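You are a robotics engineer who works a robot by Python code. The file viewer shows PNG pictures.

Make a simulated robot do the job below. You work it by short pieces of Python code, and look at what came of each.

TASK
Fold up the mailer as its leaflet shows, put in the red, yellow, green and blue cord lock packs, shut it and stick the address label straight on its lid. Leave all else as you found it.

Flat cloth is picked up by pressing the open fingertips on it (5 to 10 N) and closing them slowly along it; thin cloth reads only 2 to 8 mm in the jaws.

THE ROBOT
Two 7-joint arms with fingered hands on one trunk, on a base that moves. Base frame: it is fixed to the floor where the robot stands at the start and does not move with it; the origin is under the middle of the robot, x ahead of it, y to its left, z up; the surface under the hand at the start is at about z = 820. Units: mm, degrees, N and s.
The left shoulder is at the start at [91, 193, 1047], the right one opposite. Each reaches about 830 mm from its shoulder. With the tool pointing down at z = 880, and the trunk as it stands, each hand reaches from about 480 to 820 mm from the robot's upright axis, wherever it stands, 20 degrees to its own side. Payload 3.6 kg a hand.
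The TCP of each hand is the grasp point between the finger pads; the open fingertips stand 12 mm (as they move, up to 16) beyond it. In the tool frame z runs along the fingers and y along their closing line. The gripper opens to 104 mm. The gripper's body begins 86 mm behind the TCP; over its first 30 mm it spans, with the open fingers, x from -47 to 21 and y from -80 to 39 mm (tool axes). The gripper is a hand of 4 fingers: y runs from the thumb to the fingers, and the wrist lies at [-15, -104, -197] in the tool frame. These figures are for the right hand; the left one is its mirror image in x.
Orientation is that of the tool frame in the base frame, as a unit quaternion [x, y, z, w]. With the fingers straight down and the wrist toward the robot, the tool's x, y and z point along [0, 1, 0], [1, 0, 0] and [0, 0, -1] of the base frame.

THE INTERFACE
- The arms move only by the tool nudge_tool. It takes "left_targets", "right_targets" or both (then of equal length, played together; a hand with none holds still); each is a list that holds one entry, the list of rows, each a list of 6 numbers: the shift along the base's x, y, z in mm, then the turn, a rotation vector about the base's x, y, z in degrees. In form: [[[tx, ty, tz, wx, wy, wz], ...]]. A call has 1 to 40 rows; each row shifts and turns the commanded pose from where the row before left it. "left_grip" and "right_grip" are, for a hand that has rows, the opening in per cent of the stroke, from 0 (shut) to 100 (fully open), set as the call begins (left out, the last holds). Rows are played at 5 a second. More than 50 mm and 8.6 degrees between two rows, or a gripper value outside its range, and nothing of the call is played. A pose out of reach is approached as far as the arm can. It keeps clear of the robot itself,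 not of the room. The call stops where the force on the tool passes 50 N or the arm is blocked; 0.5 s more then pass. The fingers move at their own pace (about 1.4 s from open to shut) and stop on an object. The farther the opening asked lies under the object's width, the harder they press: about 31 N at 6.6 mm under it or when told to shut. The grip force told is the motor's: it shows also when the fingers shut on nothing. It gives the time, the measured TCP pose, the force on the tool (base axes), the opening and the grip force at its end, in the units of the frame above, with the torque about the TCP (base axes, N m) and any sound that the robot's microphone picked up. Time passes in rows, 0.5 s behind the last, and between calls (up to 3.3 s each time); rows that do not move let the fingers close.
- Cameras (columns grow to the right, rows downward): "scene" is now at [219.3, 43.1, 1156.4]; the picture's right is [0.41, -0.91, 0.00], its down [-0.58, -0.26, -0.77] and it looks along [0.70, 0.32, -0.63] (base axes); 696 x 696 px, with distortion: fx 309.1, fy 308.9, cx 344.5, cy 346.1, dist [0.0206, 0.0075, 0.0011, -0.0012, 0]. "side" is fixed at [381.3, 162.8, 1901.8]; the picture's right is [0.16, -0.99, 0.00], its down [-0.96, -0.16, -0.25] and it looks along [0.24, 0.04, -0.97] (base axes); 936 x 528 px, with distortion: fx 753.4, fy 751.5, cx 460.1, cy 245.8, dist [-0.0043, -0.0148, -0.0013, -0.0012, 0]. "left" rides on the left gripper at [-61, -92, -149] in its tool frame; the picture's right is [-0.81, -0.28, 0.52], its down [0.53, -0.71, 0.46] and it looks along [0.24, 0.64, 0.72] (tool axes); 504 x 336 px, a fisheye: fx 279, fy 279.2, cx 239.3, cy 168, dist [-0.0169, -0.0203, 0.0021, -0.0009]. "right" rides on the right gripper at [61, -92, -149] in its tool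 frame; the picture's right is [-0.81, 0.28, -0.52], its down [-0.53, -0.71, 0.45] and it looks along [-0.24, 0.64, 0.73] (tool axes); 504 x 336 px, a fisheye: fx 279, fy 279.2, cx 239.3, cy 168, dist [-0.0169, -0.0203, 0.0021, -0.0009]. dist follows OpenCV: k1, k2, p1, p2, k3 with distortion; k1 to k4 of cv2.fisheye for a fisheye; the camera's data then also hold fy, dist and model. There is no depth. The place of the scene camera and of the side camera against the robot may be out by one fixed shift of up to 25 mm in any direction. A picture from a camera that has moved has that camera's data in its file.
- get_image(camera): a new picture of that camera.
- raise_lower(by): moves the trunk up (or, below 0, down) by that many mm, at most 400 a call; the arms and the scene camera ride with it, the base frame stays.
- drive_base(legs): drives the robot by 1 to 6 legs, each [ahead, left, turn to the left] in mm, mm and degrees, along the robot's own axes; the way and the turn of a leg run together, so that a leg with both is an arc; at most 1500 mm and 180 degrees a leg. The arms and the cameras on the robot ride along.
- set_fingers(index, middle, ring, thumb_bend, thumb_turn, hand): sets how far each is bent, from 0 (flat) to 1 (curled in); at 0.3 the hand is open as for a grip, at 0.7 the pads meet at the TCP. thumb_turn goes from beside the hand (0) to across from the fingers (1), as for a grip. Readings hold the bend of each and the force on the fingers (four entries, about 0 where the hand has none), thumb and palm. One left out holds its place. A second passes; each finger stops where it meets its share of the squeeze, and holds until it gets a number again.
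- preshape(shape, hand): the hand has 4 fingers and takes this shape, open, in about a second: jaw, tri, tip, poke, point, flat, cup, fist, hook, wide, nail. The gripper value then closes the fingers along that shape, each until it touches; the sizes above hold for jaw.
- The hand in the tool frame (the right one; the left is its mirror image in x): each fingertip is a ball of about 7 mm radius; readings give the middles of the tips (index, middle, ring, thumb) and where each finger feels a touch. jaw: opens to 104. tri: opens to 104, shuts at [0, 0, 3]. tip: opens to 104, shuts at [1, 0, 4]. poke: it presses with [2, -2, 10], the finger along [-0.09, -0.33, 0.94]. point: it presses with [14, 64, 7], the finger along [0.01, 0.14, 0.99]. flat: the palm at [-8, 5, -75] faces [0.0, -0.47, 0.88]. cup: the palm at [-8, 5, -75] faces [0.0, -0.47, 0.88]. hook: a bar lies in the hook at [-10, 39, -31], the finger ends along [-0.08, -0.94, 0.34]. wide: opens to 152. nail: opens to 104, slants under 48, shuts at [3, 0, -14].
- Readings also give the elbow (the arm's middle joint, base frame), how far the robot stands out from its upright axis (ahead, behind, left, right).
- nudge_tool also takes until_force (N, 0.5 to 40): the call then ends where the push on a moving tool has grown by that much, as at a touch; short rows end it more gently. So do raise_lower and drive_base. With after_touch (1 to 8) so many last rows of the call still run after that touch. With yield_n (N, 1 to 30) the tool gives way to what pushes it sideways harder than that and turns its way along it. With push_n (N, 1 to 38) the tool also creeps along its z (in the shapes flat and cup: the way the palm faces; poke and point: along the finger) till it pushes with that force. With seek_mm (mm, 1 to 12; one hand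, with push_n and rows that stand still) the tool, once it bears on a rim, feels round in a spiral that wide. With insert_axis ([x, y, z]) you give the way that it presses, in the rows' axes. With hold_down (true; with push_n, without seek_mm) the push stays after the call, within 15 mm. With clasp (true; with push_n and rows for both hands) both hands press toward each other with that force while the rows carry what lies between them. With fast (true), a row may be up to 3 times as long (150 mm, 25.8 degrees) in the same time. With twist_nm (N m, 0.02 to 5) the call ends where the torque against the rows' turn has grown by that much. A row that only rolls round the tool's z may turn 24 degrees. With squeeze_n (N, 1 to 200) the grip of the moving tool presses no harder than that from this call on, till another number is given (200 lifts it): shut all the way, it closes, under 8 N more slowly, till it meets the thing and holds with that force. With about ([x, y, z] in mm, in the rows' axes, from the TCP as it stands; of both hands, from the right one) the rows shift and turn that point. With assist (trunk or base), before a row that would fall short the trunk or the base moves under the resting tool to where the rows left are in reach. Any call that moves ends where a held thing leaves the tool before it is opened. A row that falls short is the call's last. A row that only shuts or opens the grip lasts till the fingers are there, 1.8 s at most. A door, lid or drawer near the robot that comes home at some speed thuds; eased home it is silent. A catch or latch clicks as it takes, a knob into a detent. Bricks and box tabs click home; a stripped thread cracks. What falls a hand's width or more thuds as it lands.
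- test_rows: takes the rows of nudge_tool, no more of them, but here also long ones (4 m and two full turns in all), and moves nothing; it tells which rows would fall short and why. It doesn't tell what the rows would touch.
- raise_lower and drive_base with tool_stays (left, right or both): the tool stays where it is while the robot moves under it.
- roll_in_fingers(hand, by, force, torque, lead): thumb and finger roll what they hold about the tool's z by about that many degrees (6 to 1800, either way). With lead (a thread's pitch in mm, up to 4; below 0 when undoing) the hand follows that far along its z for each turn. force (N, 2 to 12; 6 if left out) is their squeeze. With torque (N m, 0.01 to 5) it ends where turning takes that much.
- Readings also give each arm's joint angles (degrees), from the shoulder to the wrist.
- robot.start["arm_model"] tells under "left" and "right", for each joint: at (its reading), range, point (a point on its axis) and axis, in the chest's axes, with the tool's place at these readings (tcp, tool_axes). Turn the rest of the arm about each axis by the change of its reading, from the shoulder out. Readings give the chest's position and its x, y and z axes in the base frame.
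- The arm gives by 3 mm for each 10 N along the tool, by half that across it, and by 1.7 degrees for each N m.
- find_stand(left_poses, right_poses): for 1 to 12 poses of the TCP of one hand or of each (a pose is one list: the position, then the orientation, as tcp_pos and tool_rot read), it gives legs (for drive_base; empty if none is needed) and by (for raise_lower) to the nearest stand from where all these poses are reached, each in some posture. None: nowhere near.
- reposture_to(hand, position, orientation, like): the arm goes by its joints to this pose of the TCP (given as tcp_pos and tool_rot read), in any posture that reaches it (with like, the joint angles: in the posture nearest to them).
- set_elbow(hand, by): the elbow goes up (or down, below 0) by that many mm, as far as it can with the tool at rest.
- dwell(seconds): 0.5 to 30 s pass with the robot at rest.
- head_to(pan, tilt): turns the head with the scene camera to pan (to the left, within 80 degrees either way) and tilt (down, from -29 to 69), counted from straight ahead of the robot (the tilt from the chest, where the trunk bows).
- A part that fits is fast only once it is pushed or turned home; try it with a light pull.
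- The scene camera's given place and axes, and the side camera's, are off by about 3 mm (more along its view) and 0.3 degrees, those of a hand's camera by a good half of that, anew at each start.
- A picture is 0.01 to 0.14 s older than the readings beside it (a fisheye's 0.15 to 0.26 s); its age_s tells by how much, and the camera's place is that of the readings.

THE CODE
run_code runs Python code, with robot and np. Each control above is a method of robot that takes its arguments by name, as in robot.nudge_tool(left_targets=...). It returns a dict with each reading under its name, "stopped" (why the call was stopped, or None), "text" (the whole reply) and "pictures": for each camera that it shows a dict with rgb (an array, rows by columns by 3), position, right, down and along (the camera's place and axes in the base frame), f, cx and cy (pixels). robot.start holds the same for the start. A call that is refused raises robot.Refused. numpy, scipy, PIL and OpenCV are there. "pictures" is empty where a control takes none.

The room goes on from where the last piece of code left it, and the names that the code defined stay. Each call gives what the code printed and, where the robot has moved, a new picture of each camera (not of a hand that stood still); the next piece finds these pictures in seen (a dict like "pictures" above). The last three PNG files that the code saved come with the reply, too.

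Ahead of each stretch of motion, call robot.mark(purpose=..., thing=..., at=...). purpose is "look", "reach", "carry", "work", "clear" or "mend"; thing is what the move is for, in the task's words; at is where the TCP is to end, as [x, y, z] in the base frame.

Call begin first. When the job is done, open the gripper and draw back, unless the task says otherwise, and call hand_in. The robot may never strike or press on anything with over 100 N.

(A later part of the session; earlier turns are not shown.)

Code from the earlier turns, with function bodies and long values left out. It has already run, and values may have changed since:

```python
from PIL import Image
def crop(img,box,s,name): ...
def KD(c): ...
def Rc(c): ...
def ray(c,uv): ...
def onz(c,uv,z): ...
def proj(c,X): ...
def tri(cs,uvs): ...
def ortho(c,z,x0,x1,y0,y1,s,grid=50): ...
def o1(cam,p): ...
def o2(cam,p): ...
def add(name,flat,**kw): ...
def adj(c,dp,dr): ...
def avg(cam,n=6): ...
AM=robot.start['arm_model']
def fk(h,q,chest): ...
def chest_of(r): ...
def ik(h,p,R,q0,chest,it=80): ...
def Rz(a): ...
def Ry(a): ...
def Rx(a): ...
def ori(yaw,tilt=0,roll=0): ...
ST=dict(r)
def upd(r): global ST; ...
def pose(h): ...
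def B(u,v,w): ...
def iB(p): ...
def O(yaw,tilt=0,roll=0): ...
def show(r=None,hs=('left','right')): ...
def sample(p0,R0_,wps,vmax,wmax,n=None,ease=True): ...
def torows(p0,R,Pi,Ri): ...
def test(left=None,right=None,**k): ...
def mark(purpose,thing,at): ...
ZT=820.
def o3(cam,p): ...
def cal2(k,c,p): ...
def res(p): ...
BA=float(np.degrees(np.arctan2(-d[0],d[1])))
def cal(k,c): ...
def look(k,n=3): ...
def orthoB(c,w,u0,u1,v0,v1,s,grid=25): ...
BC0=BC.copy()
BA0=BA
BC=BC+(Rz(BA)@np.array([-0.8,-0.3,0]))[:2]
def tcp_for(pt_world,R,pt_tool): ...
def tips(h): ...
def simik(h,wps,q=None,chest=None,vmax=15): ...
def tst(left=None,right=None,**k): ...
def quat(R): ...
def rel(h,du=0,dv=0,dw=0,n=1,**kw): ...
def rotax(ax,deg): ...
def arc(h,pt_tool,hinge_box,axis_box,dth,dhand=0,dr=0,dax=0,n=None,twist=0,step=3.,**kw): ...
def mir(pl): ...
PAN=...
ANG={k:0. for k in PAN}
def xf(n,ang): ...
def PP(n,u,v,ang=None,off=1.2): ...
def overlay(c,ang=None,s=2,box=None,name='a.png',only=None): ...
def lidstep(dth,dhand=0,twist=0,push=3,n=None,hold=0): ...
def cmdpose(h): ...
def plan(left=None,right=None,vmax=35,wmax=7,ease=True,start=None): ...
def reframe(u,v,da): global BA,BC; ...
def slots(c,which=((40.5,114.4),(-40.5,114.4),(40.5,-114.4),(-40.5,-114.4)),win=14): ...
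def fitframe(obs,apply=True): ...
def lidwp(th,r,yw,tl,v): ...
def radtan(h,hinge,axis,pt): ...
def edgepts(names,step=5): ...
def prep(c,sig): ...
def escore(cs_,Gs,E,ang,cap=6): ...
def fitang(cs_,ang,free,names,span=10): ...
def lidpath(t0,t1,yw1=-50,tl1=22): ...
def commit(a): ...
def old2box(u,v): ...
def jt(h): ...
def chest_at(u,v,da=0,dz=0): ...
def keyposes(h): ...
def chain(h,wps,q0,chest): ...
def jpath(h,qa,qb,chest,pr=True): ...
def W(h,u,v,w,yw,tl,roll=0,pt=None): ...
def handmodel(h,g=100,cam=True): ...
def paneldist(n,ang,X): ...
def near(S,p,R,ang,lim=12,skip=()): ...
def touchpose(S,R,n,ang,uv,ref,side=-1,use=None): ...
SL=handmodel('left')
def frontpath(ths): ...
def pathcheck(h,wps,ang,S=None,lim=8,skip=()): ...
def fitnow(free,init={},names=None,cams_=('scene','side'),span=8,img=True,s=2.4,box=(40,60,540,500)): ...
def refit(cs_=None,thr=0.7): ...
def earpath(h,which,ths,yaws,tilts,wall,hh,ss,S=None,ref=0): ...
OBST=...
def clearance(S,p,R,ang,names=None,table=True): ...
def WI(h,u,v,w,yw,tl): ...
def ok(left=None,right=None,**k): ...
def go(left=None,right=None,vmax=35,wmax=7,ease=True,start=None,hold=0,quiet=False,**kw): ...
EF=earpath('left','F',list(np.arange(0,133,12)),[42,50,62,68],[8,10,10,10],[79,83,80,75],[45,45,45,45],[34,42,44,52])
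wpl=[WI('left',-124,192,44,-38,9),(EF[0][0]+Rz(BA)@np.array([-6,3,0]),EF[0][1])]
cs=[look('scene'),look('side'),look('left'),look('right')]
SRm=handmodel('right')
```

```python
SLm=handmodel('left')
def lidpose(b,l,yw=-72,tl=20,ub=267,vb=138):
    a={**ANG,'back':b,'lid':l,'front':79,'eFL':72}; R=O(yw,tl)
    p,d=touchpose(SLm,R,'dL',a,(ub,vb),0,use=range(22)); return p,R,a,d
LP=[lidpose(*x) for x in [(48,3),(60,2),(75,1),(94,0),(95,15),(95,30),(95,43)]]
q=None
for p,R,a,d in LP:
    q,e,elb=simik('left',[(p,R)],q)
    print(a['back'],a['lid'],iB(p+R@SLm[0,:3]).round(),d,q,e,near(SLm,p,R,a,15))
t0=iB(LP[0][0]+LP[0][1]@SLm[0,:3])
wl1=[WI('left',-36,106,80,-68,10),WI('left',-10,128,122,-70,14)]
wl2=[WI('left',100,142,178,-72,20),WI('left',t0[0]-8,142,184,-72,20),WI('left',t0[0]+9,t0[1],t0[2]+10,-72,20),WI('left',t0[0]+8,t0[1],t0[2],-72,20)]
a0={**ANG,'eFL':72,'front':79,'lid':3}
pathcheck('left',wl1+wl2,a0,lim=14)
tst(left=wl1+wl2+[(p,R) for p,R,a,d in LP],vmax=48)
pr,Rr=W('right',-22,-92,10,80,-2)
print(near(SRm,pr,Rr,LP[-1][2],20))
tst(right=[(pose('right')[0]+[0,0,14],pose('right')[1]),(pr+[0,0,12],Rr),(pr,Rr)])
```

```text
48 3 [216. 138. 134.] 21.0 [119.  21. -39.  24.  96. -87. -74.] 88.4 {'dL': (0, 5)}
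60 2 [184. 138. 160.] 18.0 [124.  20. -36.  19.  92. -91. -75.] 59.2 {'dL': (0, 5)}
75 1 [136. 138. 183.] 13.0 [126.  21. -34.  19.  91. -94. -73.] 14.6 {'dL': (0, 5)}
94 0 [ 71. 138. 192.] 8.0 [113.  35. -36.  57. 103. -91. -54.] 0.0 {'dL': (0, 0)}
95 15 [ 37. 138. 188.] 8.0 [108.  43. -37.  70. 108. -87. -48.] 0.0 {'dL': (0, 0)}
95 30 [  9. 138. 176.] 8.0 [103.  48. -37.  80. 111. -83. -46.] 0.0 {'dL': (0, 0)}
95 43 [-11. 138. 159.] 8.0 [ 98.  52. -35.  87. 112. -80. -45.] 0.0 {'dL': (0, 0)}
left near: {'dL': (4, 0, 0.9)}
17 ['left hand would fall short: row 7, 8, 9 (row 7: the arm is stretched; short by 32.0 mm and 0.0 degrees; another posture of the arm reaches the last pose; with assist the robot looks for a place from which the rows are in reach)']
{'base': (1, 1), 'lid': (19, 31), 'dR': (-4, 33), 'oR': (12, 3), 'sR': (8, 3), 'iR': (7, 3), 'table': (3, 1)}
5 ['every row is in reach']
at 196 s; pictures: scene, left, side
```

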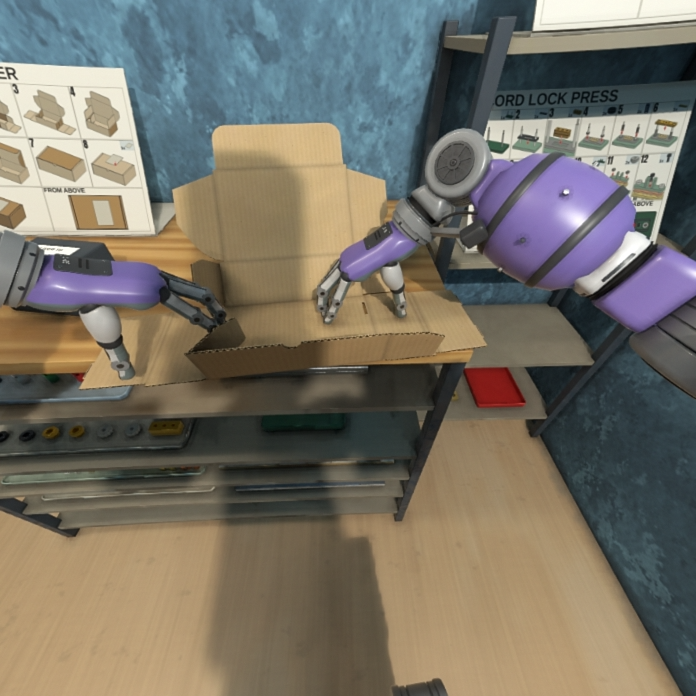

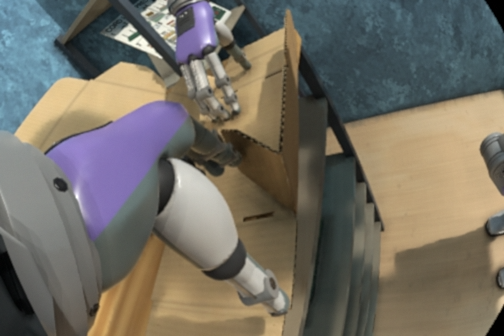

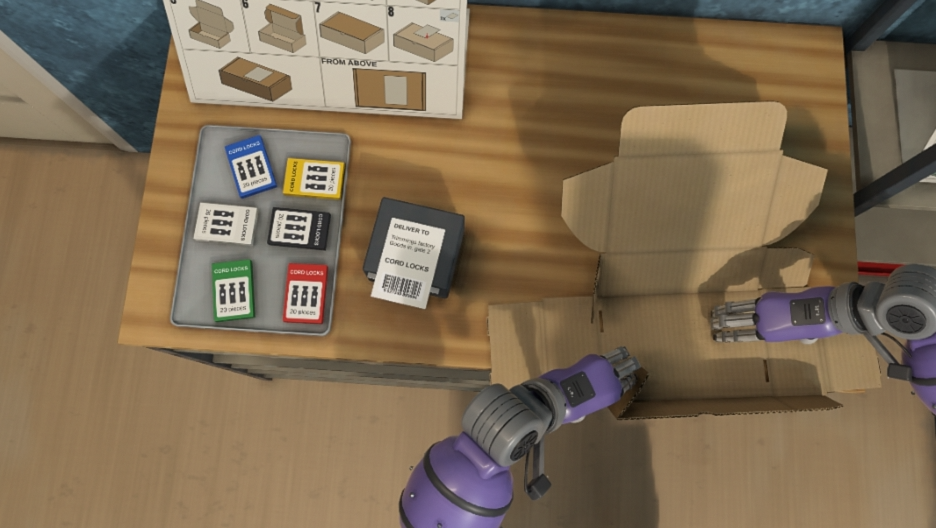

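```python
LP=[lidpose(*x) for x in [(48,3,-22,18,266,132),(60,2,-28,18,266,132),(75,1,-38,18,266,134),(94,0,-55,18,267,137),(95,15,-62,18),(95,30,-66,18),(95,42,-68,18)]]
q=None
for p,R,a,d in LP:
    q,e,elb=simik('left',[(p,R)],q)
    print(a['back'],a['lid'],iB(p+SLm[:4,:3]@R.T).round().tolist(),d,q,e,near(SLm,p,R,a,15))
t0=iB(LP[0][0]+LP[0][1]@SLm[0,:3])
wl1=[WI('left',-36,106,82,-66,10),WI('left',-10,126,128,-58,12)]
wl2=[WI('left',100,134,184,-40,16),WI('left',t0[0]-8,134,188,-22,18),WI('left',t0[0]+12,t0[1],t0[2]+22,-22,18),WI('left',t0[0]+8,t0[1],t0[2],-22,18)]
pathcheck('left',wl1+wl2,a0,lim=14)
tst(left=wl1+wl2+[(p,R) for p,R,a,d in LP],vmax=42)
for x in [(-27,-97,75),(-28,-96,76),(-26,-100,76)]:
    pr,Rr=W('right',x[0],x[1],10,x[2],-2)
    print(x,near(SRm,pr,Rr,LP[-1][2],20))
```

```text
48 3 [[228.0, 132.0, 122.0], [237.0, 148.0, 121.0], [242.0, 164.0, 126.0], [127.0, 180.0, 87.0]] 38.5 [108.  30. -48.  67.  60. -58.   1.] 0.0 {'dL': (0, 7)}
60 2 [[190.0, 132.0, 155.0], [200.0, 147.0, 155.0], [208.0, 162.0, 159.0], [94.0, 191.0, 120.0]] 26.0 [108.  35. -46.  75.  67. -63.  -2.] 0.0 {'dL': (0, 6)}
75 1 [[137.0, 134.0, 182.0], [149.0, 147.0, 181.0], [159.0, 161.0, 185.0], [52.0, 208.0, 146.0]] 14.0 [108.  41. -43.  81.  80. -68. -11.] 0.0 {'dL': (0, 5)}
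94 0 [[71.0, 137.0, 192.0], [86.0, 146.0, 191.0], [99.0, 156.0, 196.0], [11.0, 233.0, 157.0]] 8.0 [107.  46. -40.  81.  97. -76. -29.] 0.0 {'dL': (0, 0)}
95 15 [[37.0, 138.0, 188.0], [54.0, 145.0, 187.0], [68.0, 153.0, 191.0], [-10.0, 240.0, 152.0]] 8.0 [106.  48. -38.  83. 103. -79. -35.] 0.0 {'dL': (0, 0)}
95 30 [[9.0, 138.0, 176.0], [26.0, 144.0, 175.0], [41.0, 151.0, 179.0], [-30.0, 243.0, 140.0]] 8.0 [102.  51. -37.  87. 107. -79. -37.] 0.0 {'dL': (0, 0)}
95 42 [[-10.0, 138.0, 161.0], [7.0, 143.0, 160.0], [22.0, 150.0, 164.0], [-46.0, 245.0, 125.0]] 8.0 [ 98.  54. -36.  91. 109. -78. -39.] 0.0 {'dL': (0, 0)}
left near: {'dL': (6, 7, 0.97)}
20 ['every row is in reach']
(-27, -97, 75) {'base': (1, 1), 'eFR': (13, 24), 'dR': (8, 33), 'oR': (13, 3), 'sR': (9, 3), 'iR': (7, 3), 'table': (3, 1)}
(-28, -96, 76) {'base': (1, 1), 'eFR': (13, 24), 'dR': (7, 33), 'oR': (13, 3), 'sR': (9, 3), 'iR': (7, 3), 'table': (3, 1)}
(-26, -100, 76) {'base': (1, 1), 'eFR': (17, 24), 'dR': (8, 32), 'oR': (13, 2), 'sR': (11, 3), 'iR': (7, 3), 'table': (3, 1)}
at 198 s; pictures: scene, side
```

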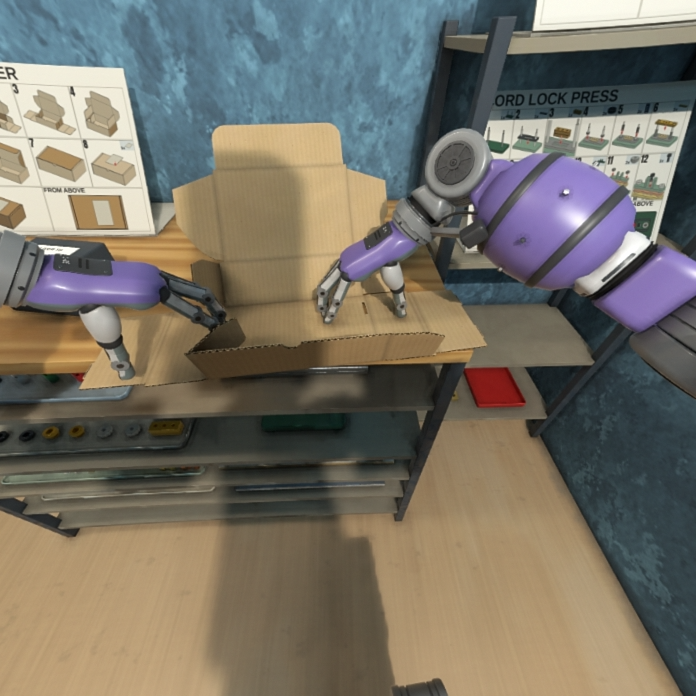

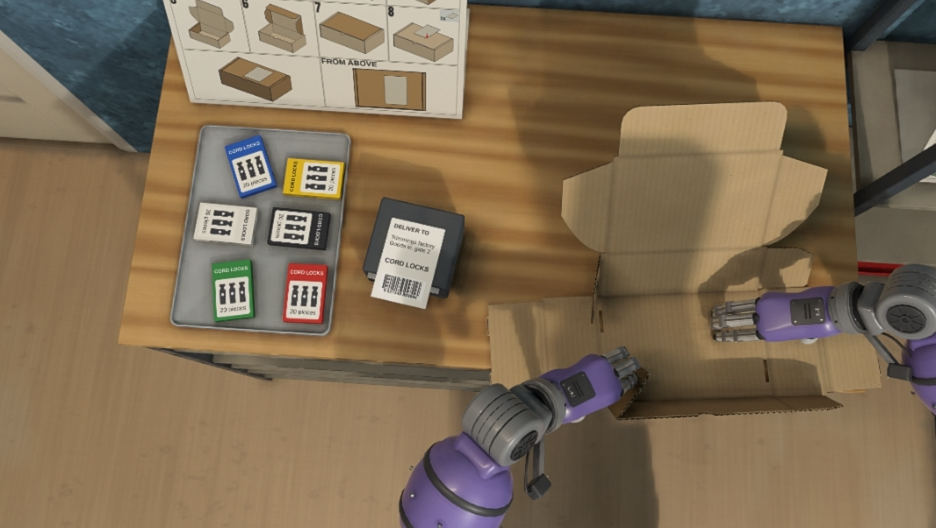

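```python
LP=[lidpose(*x) for x in [(48,3,-22,6,272,130),(60,2,-28,8,270,131),(75,1,-38,12,268,134),(94,0,-55,18,267,137),(95,15,-62,18),(95,30,-66,18),(95,42,-68,18)]]
t0=iB(LP[0][0]+LP[0][1]@SLm[0,:3]); print(t0)
wl2=[WI('left',100,134,184,-40,10),WI('left',t0[0]-8,132,190,-22,6),WI('left',t0[0]+11,t0[1],t0[2]+22,-22,6),WI('left',t0[0]+8,t0[1],t0[2],-22,6)]
pathcheck('left',wl1+wl2,a0,lim=14); tst(left=wl1+wl2+[(p,R) for p,R,a,d in LP],vmax=42)
ok(left=wl1+wl2+[(p,R) for p,R,a,d in LP],vmax=42)
mark('clear','mailer: left front ear',wl1[-1][0])
go(left=wl1,vmax=28)
pr,Rr=W('right',-26,-98,15,76,-2)
mark('reach','mailer: lid (left hand), base (right hand)',wl2[-1][0])
go(left=wl2,right=[(pose('right')[0]+[0,0,12],pose('right')[1]),(pr+[0,0,8],Rr),(pr,Rr)],vmax=36)
mark('work','mailer: hold the base down',pr-[0,0,6])
rel('right',dw=-14,n=5,until_force=8)
r=upd(robot.nudge_tool(right_targets=[[[0]*6]*4],push_n=26,hold_down=True)); show(r)
ANG.update(eFL=72,front=79,lid=3)
cs=fitnow(['du','dv','yaw','back','lid','front','eFL','eBL'])
```

```text
[216.71 130.   139.33]
left near: {'dL': (7, 6, 0.97), 'lid': (11, 6, 0.97)}
20 ['every row is in reach']
t 201.8 stopped: None
left tcp [479.2  38.2 939.6] box [-34.8 176.5 119.6] F [-0.1 -0.2 -0.9] w 103.4 jaw ff [0.1, 0.0, 0.0, 0.0, 0.0, 0.0]
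   tips(box) [[-9.1, 123.3, 129.5], [5.4, 132.6, 127.8], [19.1, 140.8, 131.9], [-65.5, 225.7, 105.2]] q [88.0, 50.0, -26.0, 103.0, 91.0, -81.0, -22.0] elb [159. 207. 943.]
  > right_still pressing with: 22
  > right_touch: [-, [-8.2, 61.5, 11.6], -, -]
  > left joints allow a turn about the tool's z of: [150.0, -210.0]
t 204.6 stopped: None
left tcp [688.8  63.7 955.8] box [175.7 159.5 135.8] F [3.  1.1 2.5] w 103.4 jaw ff [4.0, 0.0, 0.1, 0.0, 0.0, 0.0]
   tips(box) [[229.9, 132.4, 139.6], [234.5, 147.6, 137.6], [241.2, 162.2, 141.6], [120.8, 181.7, 127.7]] q [117.0, 20.0, -43.0, 51.0, 57.0, -74.0, -6.0] elb [ 303.   95. 1028.]
right tcp [ 529.2 -290.3  836.1] box [ -51.5 -155.4   16.1] F [-0.7 -1.2  1.9] w 95.2 jaw ff [0.1, 4.0, 0.1, 0.1, 0.0, 0.0]
   tips(box) [[-43.8, -98.3, 11.2], [-27.0, -102.0, 10.5], [-9.6, -104.1, 13.4], [-65.3, -213.9, 17.4]] q [95.0, 51.0, -52.0, 104.0, 91.0, -77.0, -28.0] elb [ 368. -607.  958.]
  > left_touch: [[-7.9, 51.9, -10.1], -, -, -]
  > right_touch: [-, [-9.4, 60.4, 10.9], -, -]
  > left joints allow a turn about the tool's z of: [20.0, -80.0]
  > right joints allow a turn about the tool's z of: [180.0, -150.0]
t 205.8 stopped: stopped in row 3 (right hand): the force on the tool changed by as much as was asked; the commanded pose now lies on the row's line, as far along as the tool got
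right tcp [ 529.4 -289.8  836.3] box [ -51.2 -154.9   16.3] F [-0.5  0.2  0.2] w 96.1 jaw ff [0.1, 1.6, 0.0, 0.0, 0.0, 0.0]
   tips(box) [[-43.4, -97.8, 11.8], [-25.8, -99.2, 10.5], [-9.2, -103.7, 13.8], [-65.2, -213.4, 17.3]] q [95.0, 51.0, -51.0, 104.0, 92.0, -77.0, -28.0] elb [ 371. -606.  958.]
  > left_touch: [[-11.5, 44.4, -6.7], -, -, -]
  > right_touch: [-, [-9.8, 62.7, 12.2], -, -]
  > right joints allow a turn about the tool's z of: [180.0, -150.0]
  > stopped in row 3 (right hand): the force on the tool changed by as much as was asked; the commanded pose now lies on the row's line, as far along as the tool got
t 207.2 stopped: None
left tcp [687.6  63.5 955.6] box [174.4 159.6 135.6] F [1.7 0.7 0.1] w 102.7 jaw ff [0.5, 0.0, 0.0, 0.0, 0.0, 0.0]
   tips(box) [[223.5, 133.1, 137.7], [233.3, 147.9, 137.4], [240.0, 162.5, 141.4], [119.5, 181.5, 127.5]] q [117.0, 20.0, -43.0, 51.0, 57.0, -74.0, -6.0] elb [ 304.   97. 1028.]
right tcp [ 530.  -289.5  832.9] box [ -50.6 -154.8   12.9] F [-1.9 -3.  23.1] w 95.0 jaw ff [0.3, 21.7, 0.1, 0.0, 0.0, 0.0]
   tips(box) [[-42.8, -99.7, 8.6], [-26.3, -100.7, 10.3], [-8.5, -103.5, 13.0], [-64.5, -213.2, 11.7]] q [93.0, 52.0, -50.0, 104.0, 92.0, -74.0, -30.0] elb [ 365. -612.  953.]
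  > left_mean force: [0.26, -0.01, 0.29]
  > left_touch: [[-11.6, 44.8, -6.7], -, -, -]
  > right_mean force: [-1.03, -2.22, 15.24]
  > right_still pressing with: 26
  > right_touch: [-, [-9.5, 63.0, 9.4], -, -]
  > right joints allow a turn about the tool's z of: [180.0, -150.0]
{'du': -8.1, 'dv': -4.2, 'yaw': 2.6, 'back': 45.5, 'lid': -1.1, 'front': 82.9, 'eFL': 76.1, 'eBL': 73.5} 1.144
at 209 s; pictures: scene, right, left, side, a.png, b.png
```

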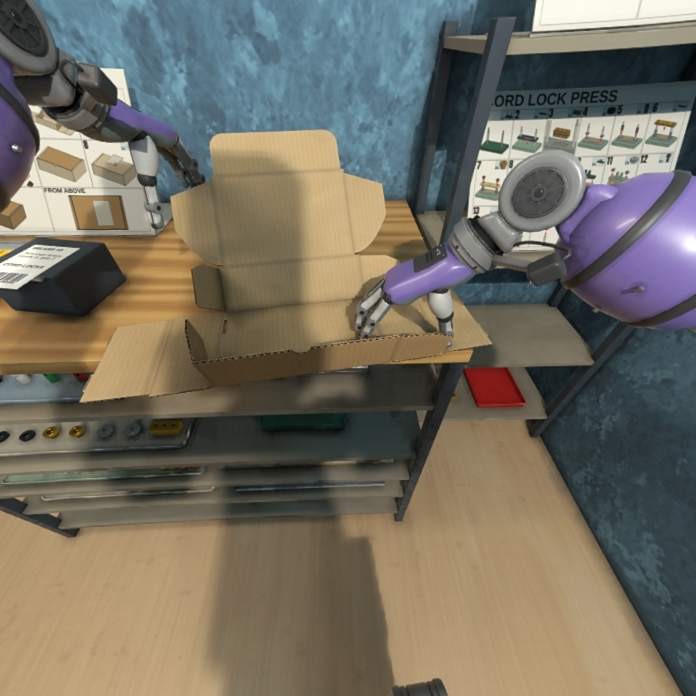

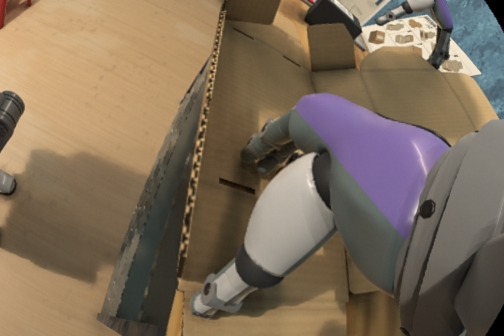

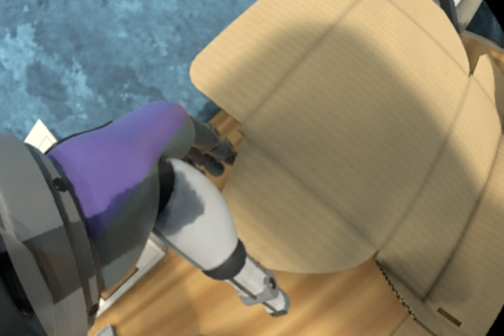

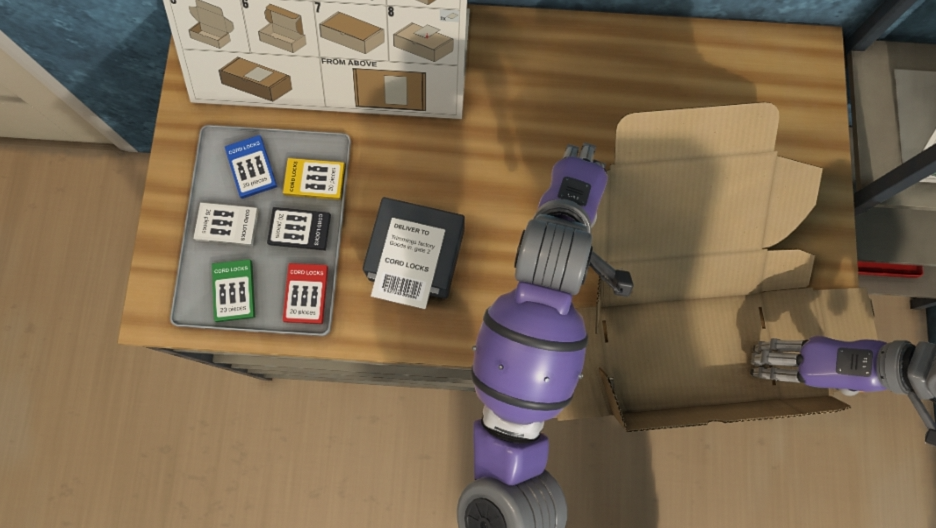

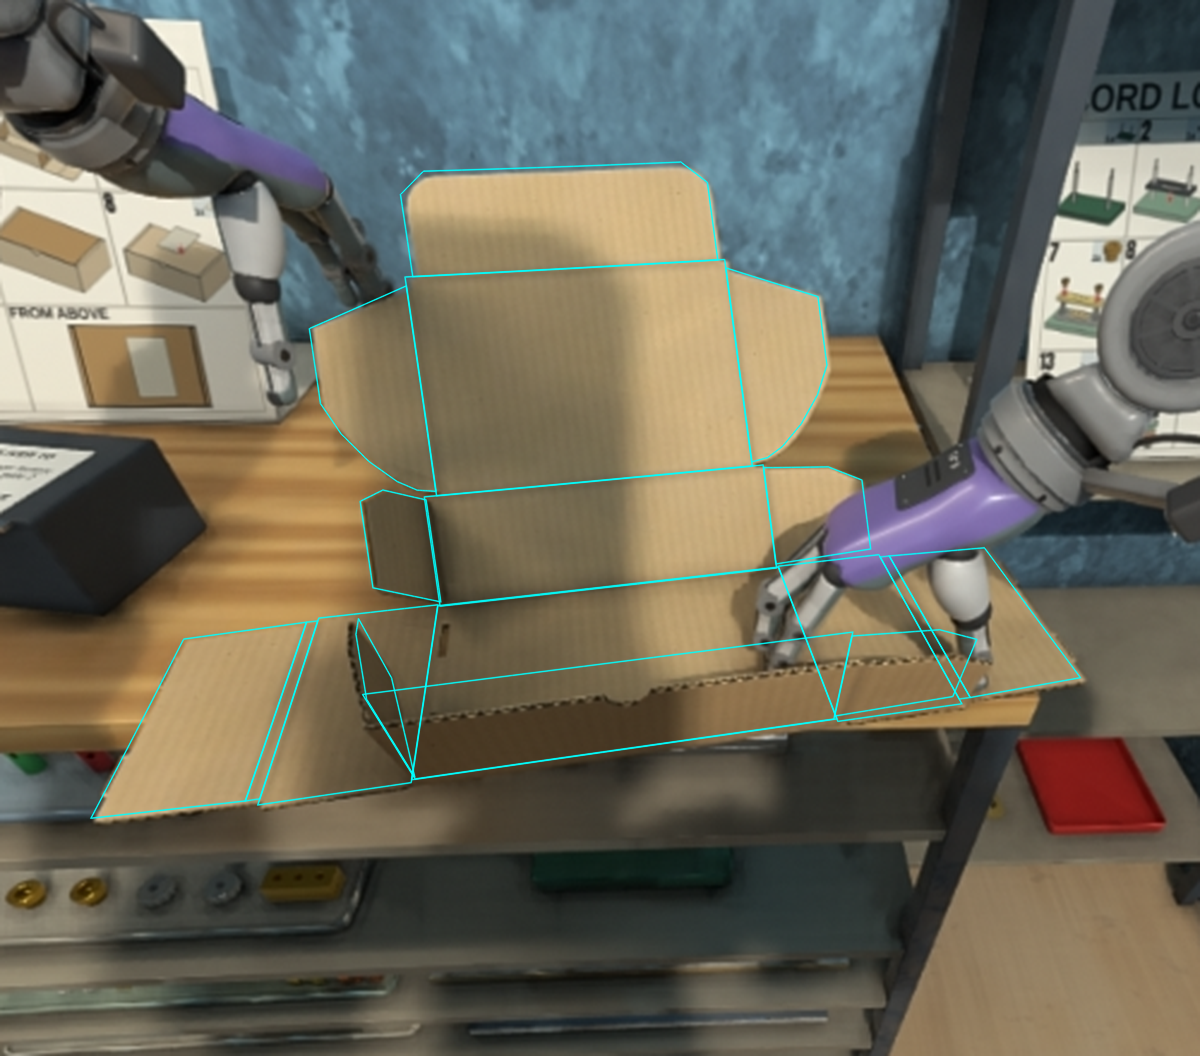

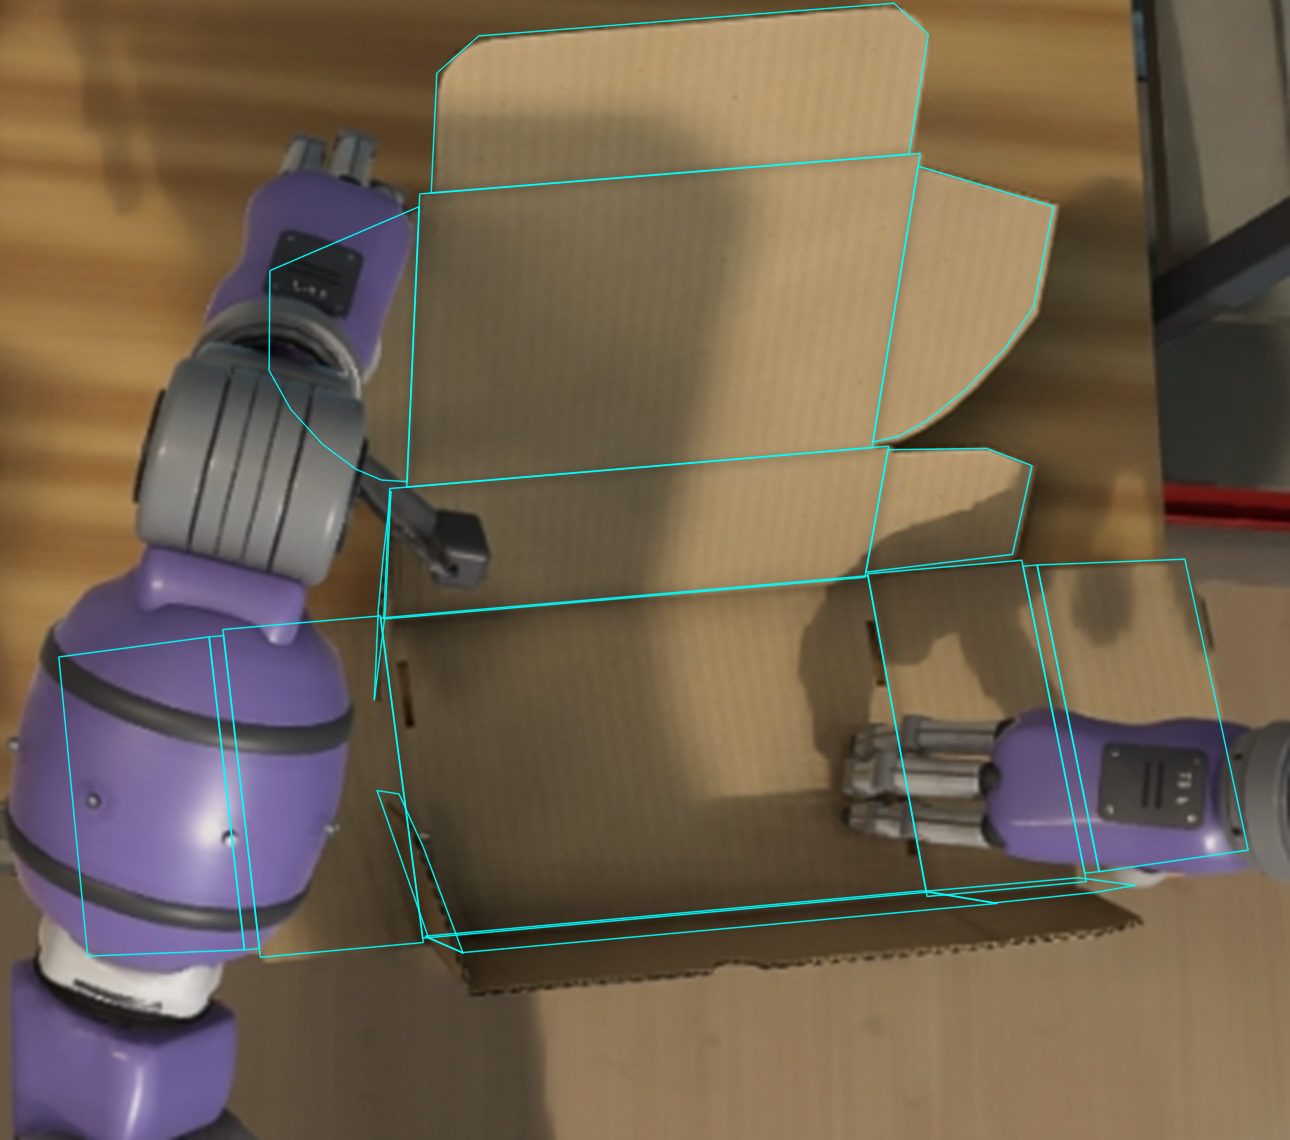

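```python
refit()
print(BC,BA)
cs=fitnow(['back','lid','front','eFL','eBL'],init={'front':71},img=False)
cs=[look('scene'),look('side'),look('right')]
overlay(cs[0],ANG,2.4,(40,60,540,500),'a.png'); overlay(cs[2],ANG,2.4,None,'b.png')
show()
print([old2box(-200,v) if 0 else None for v in ()])
E=[iB(np.r_[BC0,ZT]+Rz(BA0)@np.array([-200,v,0])).round() for v in (-279,-150,0,100,250)]; print(E)
```

```text
shift [-1.75 -2.09] turn 0.06 res 0.5
[ 540.31 -135.93] 14.220362134709074
{'back': 49.0, 'lid': -5.3, 'front': 69.8, 'eFL': 77.4, 'eBL': 71.3} 1.185
t 207.2 stopped: None
left tcp [687.6  63.5 955.6] box [191.8 157.1 135.6] F [1.7 0.6 0.1] w 102.7 jaw ff [0.5, 0.0, 0.0, 0.0, 0.0, 0.0]
   tips(box) [[239.5, 128.4, 137.7], [250.0, 142.7, 137.4], [257.4, 157.0, 141.4], [137.9, 181.5, 127.5]] q [117.0, 20.0, -43.0, 51.0, 57.0, -74.0, -6.0] elb [ 304.   97. 1028.]
right tcp [ 530.  -289.5  832.9] box [ -47.7 -146.3   12.9] F [-2.1 -2.9 23.1] w 95.0 jaw ff [0.3, 21.7, 0.1, 0.0, 0.0, 0.0]
   tips(box) [[-37.4, -91.7, 8.6], [-20.9, -93.4, 10.3], [-3.3, -97.1, 13.0], [-64.4, -204.1, 11.7]] q [93.0, 52.0, -50.0, 104.0, 92.0, -74.0, -30.0] elb [ 365. -612.  953.]
  > left_mean force: [0.26, -0.01, 0.29]
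  > left_touch: [[-11.6, 44.8, -6.7], -, -, -]
  > right_mean force: [-1.03, -2.22, 15.24]
  > right_still pressing with: 26
  > right_touch: [-, [-9.5, 63.0, 9.4], -, -]
  > right joints allow a turn about the tool's z of: [180.0, -150.0]
[]
[array([ -79., -243.,    0.]), array([ -60., -115.,    0.]), array([-37.,  33.,   0.]), array([-22., 132.,   0.]), array([  1., 280.,   0.])]
at 217 s; pictures: a.png, b.png
```

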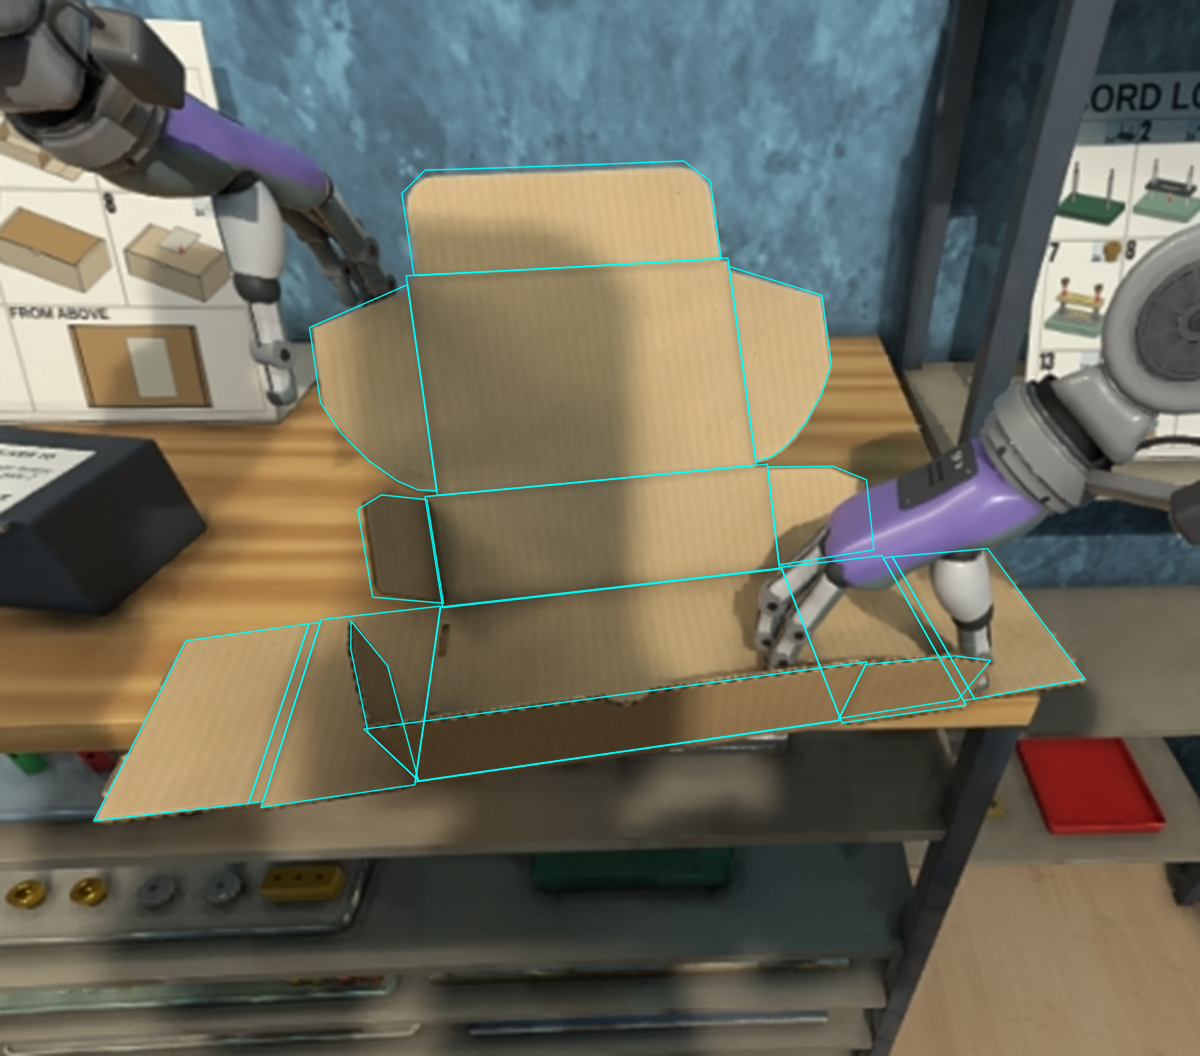

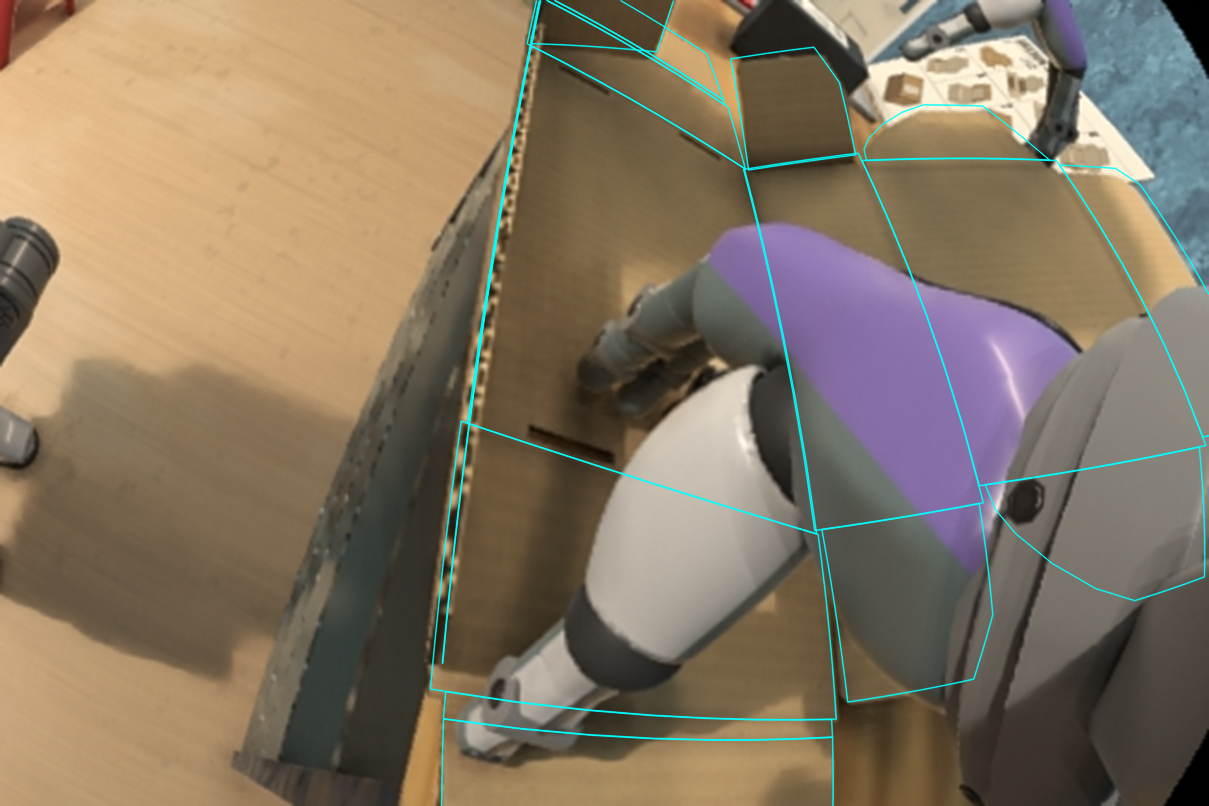

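```python
LP=[lidpose(*x) for x in [(60,0,-30,8,270,130),(75,0,-40,12,268,133),(94,0,-56,18,267,137),(95,15,-63,18),(95,30,-67,18),(95,42,-69,18)]]
for p,R,a,d in LP: print(a['back'],a['lid'],iB(p+SLm[:1,:3]@R.T).round().tolist(),d,near(SRm,*pose('right'),a,15,('base','oR','sR','iR','table')))
ok(left=[(p,R) for p,R,a,d in LP],vmax=14)
mark('work','mailer: raise the back wall with the lid',LP[2][0])
r=go(left=[(p,R) for p,R,a,d in LP[:3]],vmax=16,wmax=4)
cs=fitnow(['back','lid'],init={'back':93,'lid':0},img=True)
```

```text
60 0 [[187.0, 130.0, 161.0]] 16.5 {'eFR': (11, 22)}
75 0 [[138.0, 133.0, 183.0]] 12.5 {'eFR': (11, 22)}
94 0 [[71.0, 137.0, 192.0]] 8.0 {'eFR': (11, 22)}
95 15 [[37.0, 138.0, 188.0]] 8.0 {'eFR': (11, 22)}
95 30 [[9.0, 138.0, 176.0]] 8.0 {'eFR': (11, 22)}
95 42 [[-10.0, 138.0, 161.0]] 8.0 {'eFR': (11, 22), 'dR': (9, 33)}
t 223.2 stopped: None
left tcp [538.5  56.5 996.9] box [ 45.5 187.  176.9] F [ 0.7 -0.6  0.9] w 100.5 jaw ff [1.1, 0.0, 0.1, 0.0, 0.0, 0.1]
   tips(box) [[68.6, 141.7, 188.1], [86.7, 145.6, 191.0], [99.9, 154.6, 195.0], [14.0, 233.5, 156.7]] q [99.0, 41.0, -24.0, 88.0, 87.0, -83.0, -23.0] elb [211. 187. 966.]
  > left_touch: [[-12.5, 44.2, -13.5], -, -, -]
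  > right_still pressing with: 26
  > right_touch: [-, [-9.4, 62.3, 10.7], -, -]
  > left joints allow a turn about the tool's z of: [70.0, -200.0]
{'back': 97.2, 'lid': 1.7} 1.234
at 225 s; pictures: scene, left, side, a.png, b.png
```

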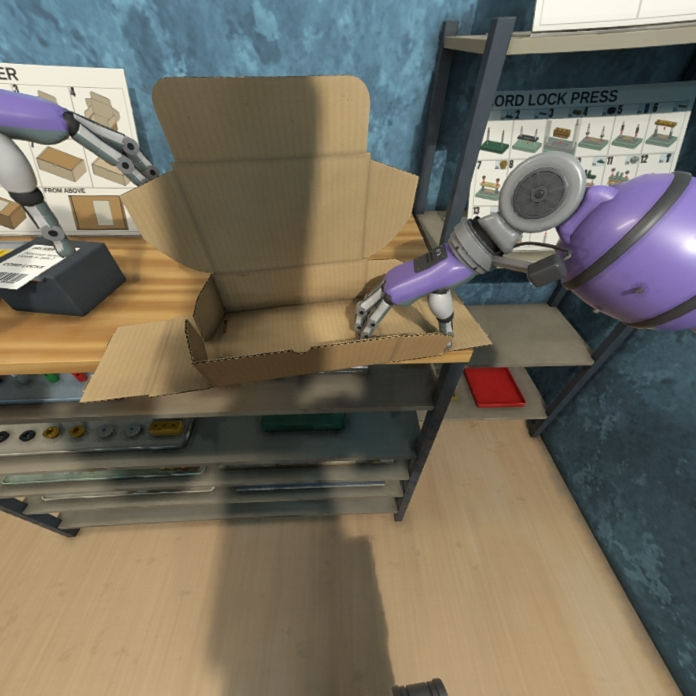

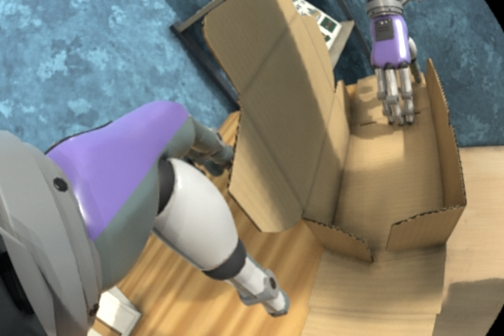

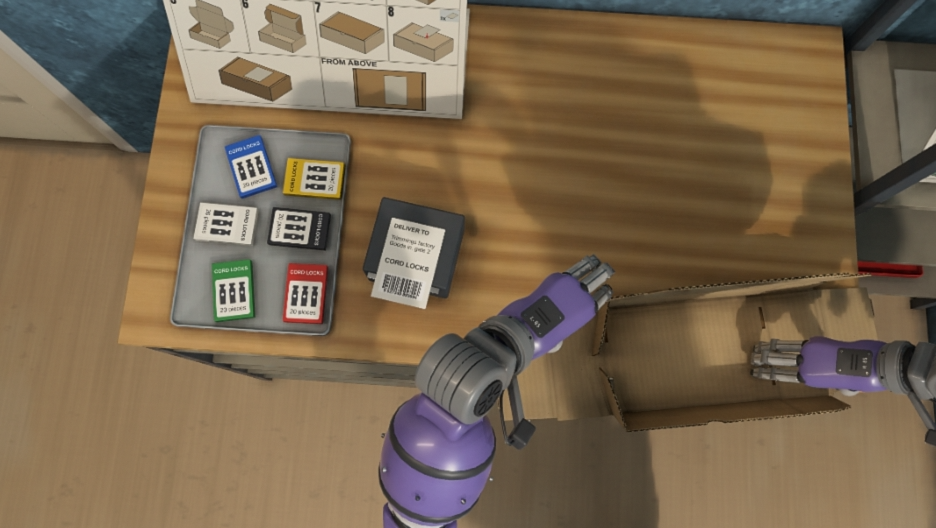

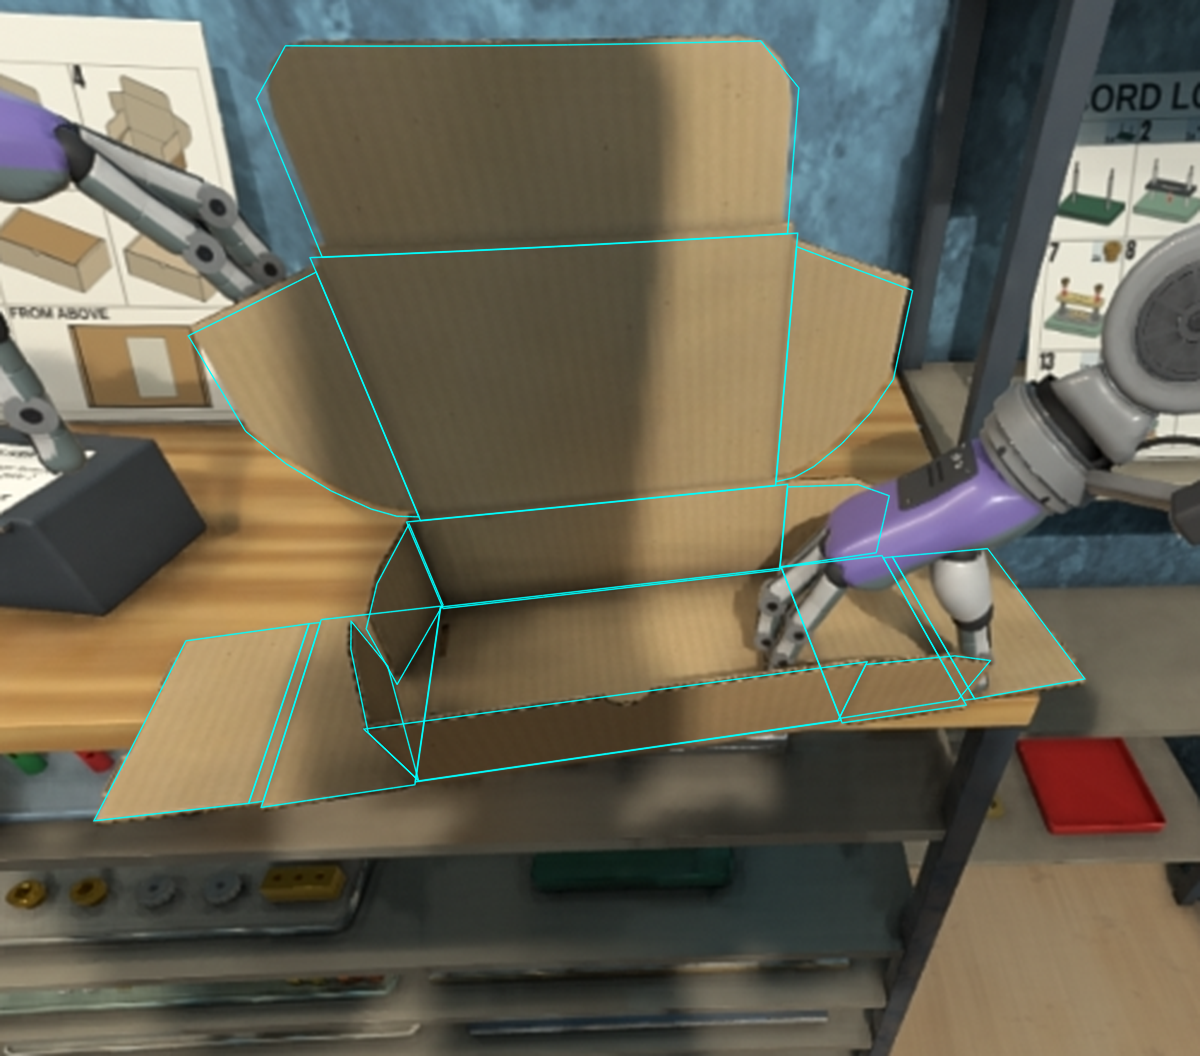

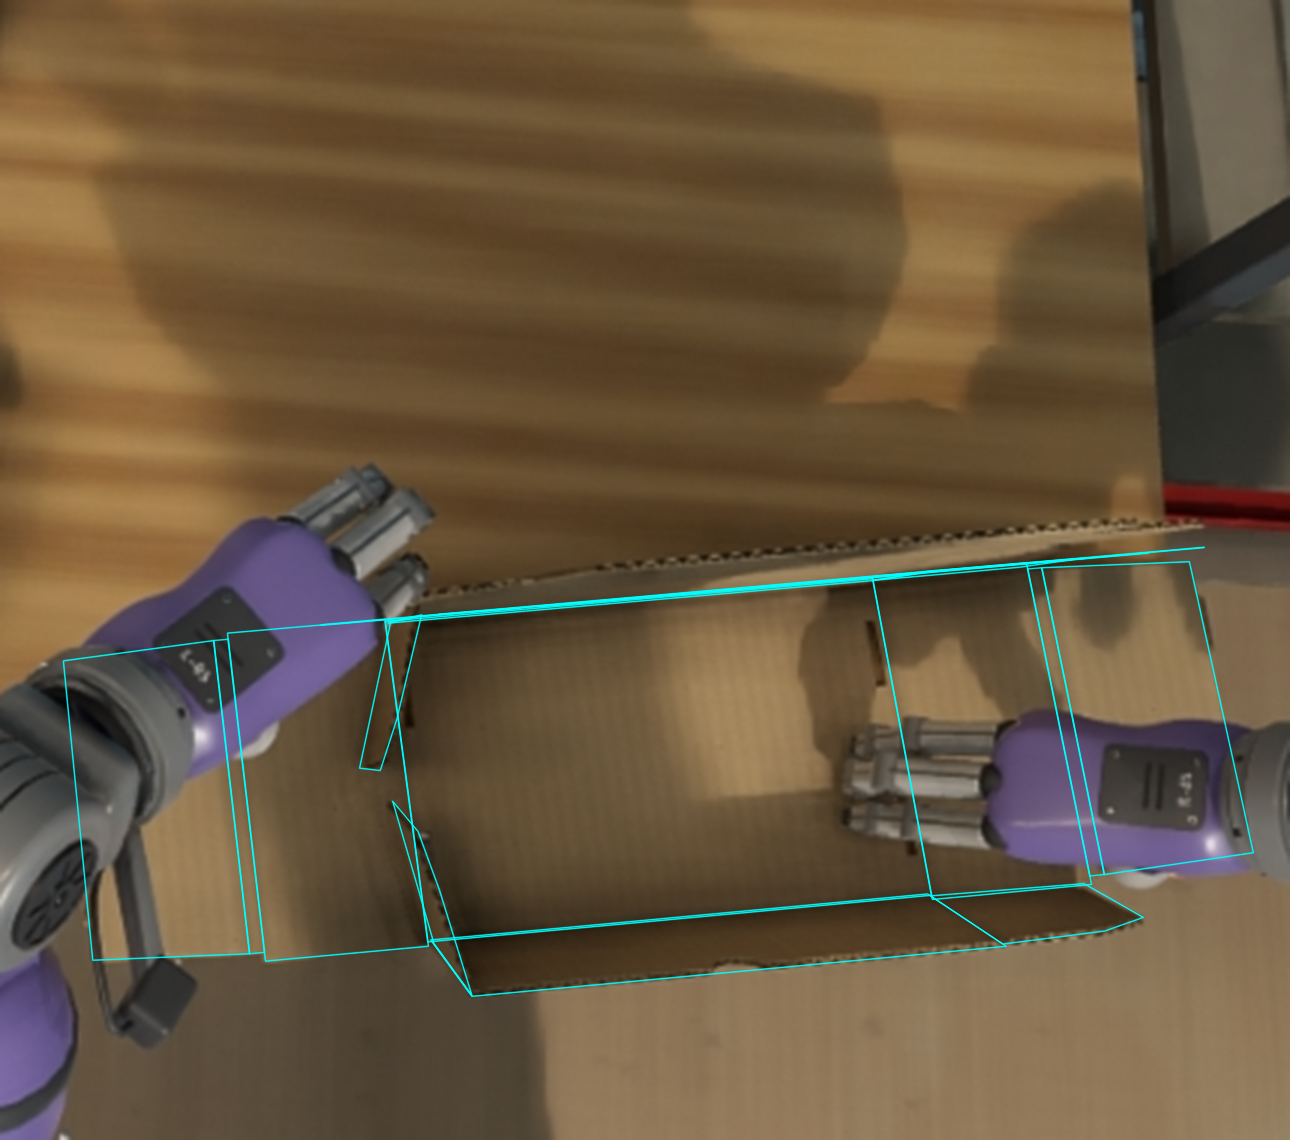

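```python
mark('work','mailer: crease the lid forward',LP[5][0])
r=go(left=[(p,R) for p,R,a,d in LP[3:]],vmax=8,wmax=4,until_force=6,hold=2)
cs=fitnow(['back','lid'],init={'back':97,'lid':38},img=True,span=12,cams_=('scene','side','left'))
```

```text
t 229.3 stopped: None
left tcp [469.8  44.6 966.3] box [-24.  192.3 146.3] F [ 1.4 -1.1  1.9] w 100.0 jaw ff [2.3, 0.0, 0.0, 0.0, 0.0, 0.0]
   tips(box) [[-11.8, 145.2, 156.9], [6.7, 142.7, 160.6], [21.6, 148.6, 164.7], [-44.1, 244.7, 125.9]] q [88.0, 48.0, -19.0, 98.0, 99.0, -86.0, -32.0] elb [162. 201. 941.]
  > left_mean force: [1.81, 0.37, 1.36]
  > left_touch: [[-9.9, 48.5, 8.0], -, -, -]
  > right_mean force: [-4.78, -2.74, 25.5]
  > right_still pressing with: 26
  > right_touch: [-, [-9.6, 61.3, 10.3], -, -]
  > left joints allow a turn about the tool's z of: [130.0, -200.0]
{'back': 94.5, 'lid': 39.4} 1.484
at 232 s; pictures: scene, left, side, a.png, b.png, c.png
```

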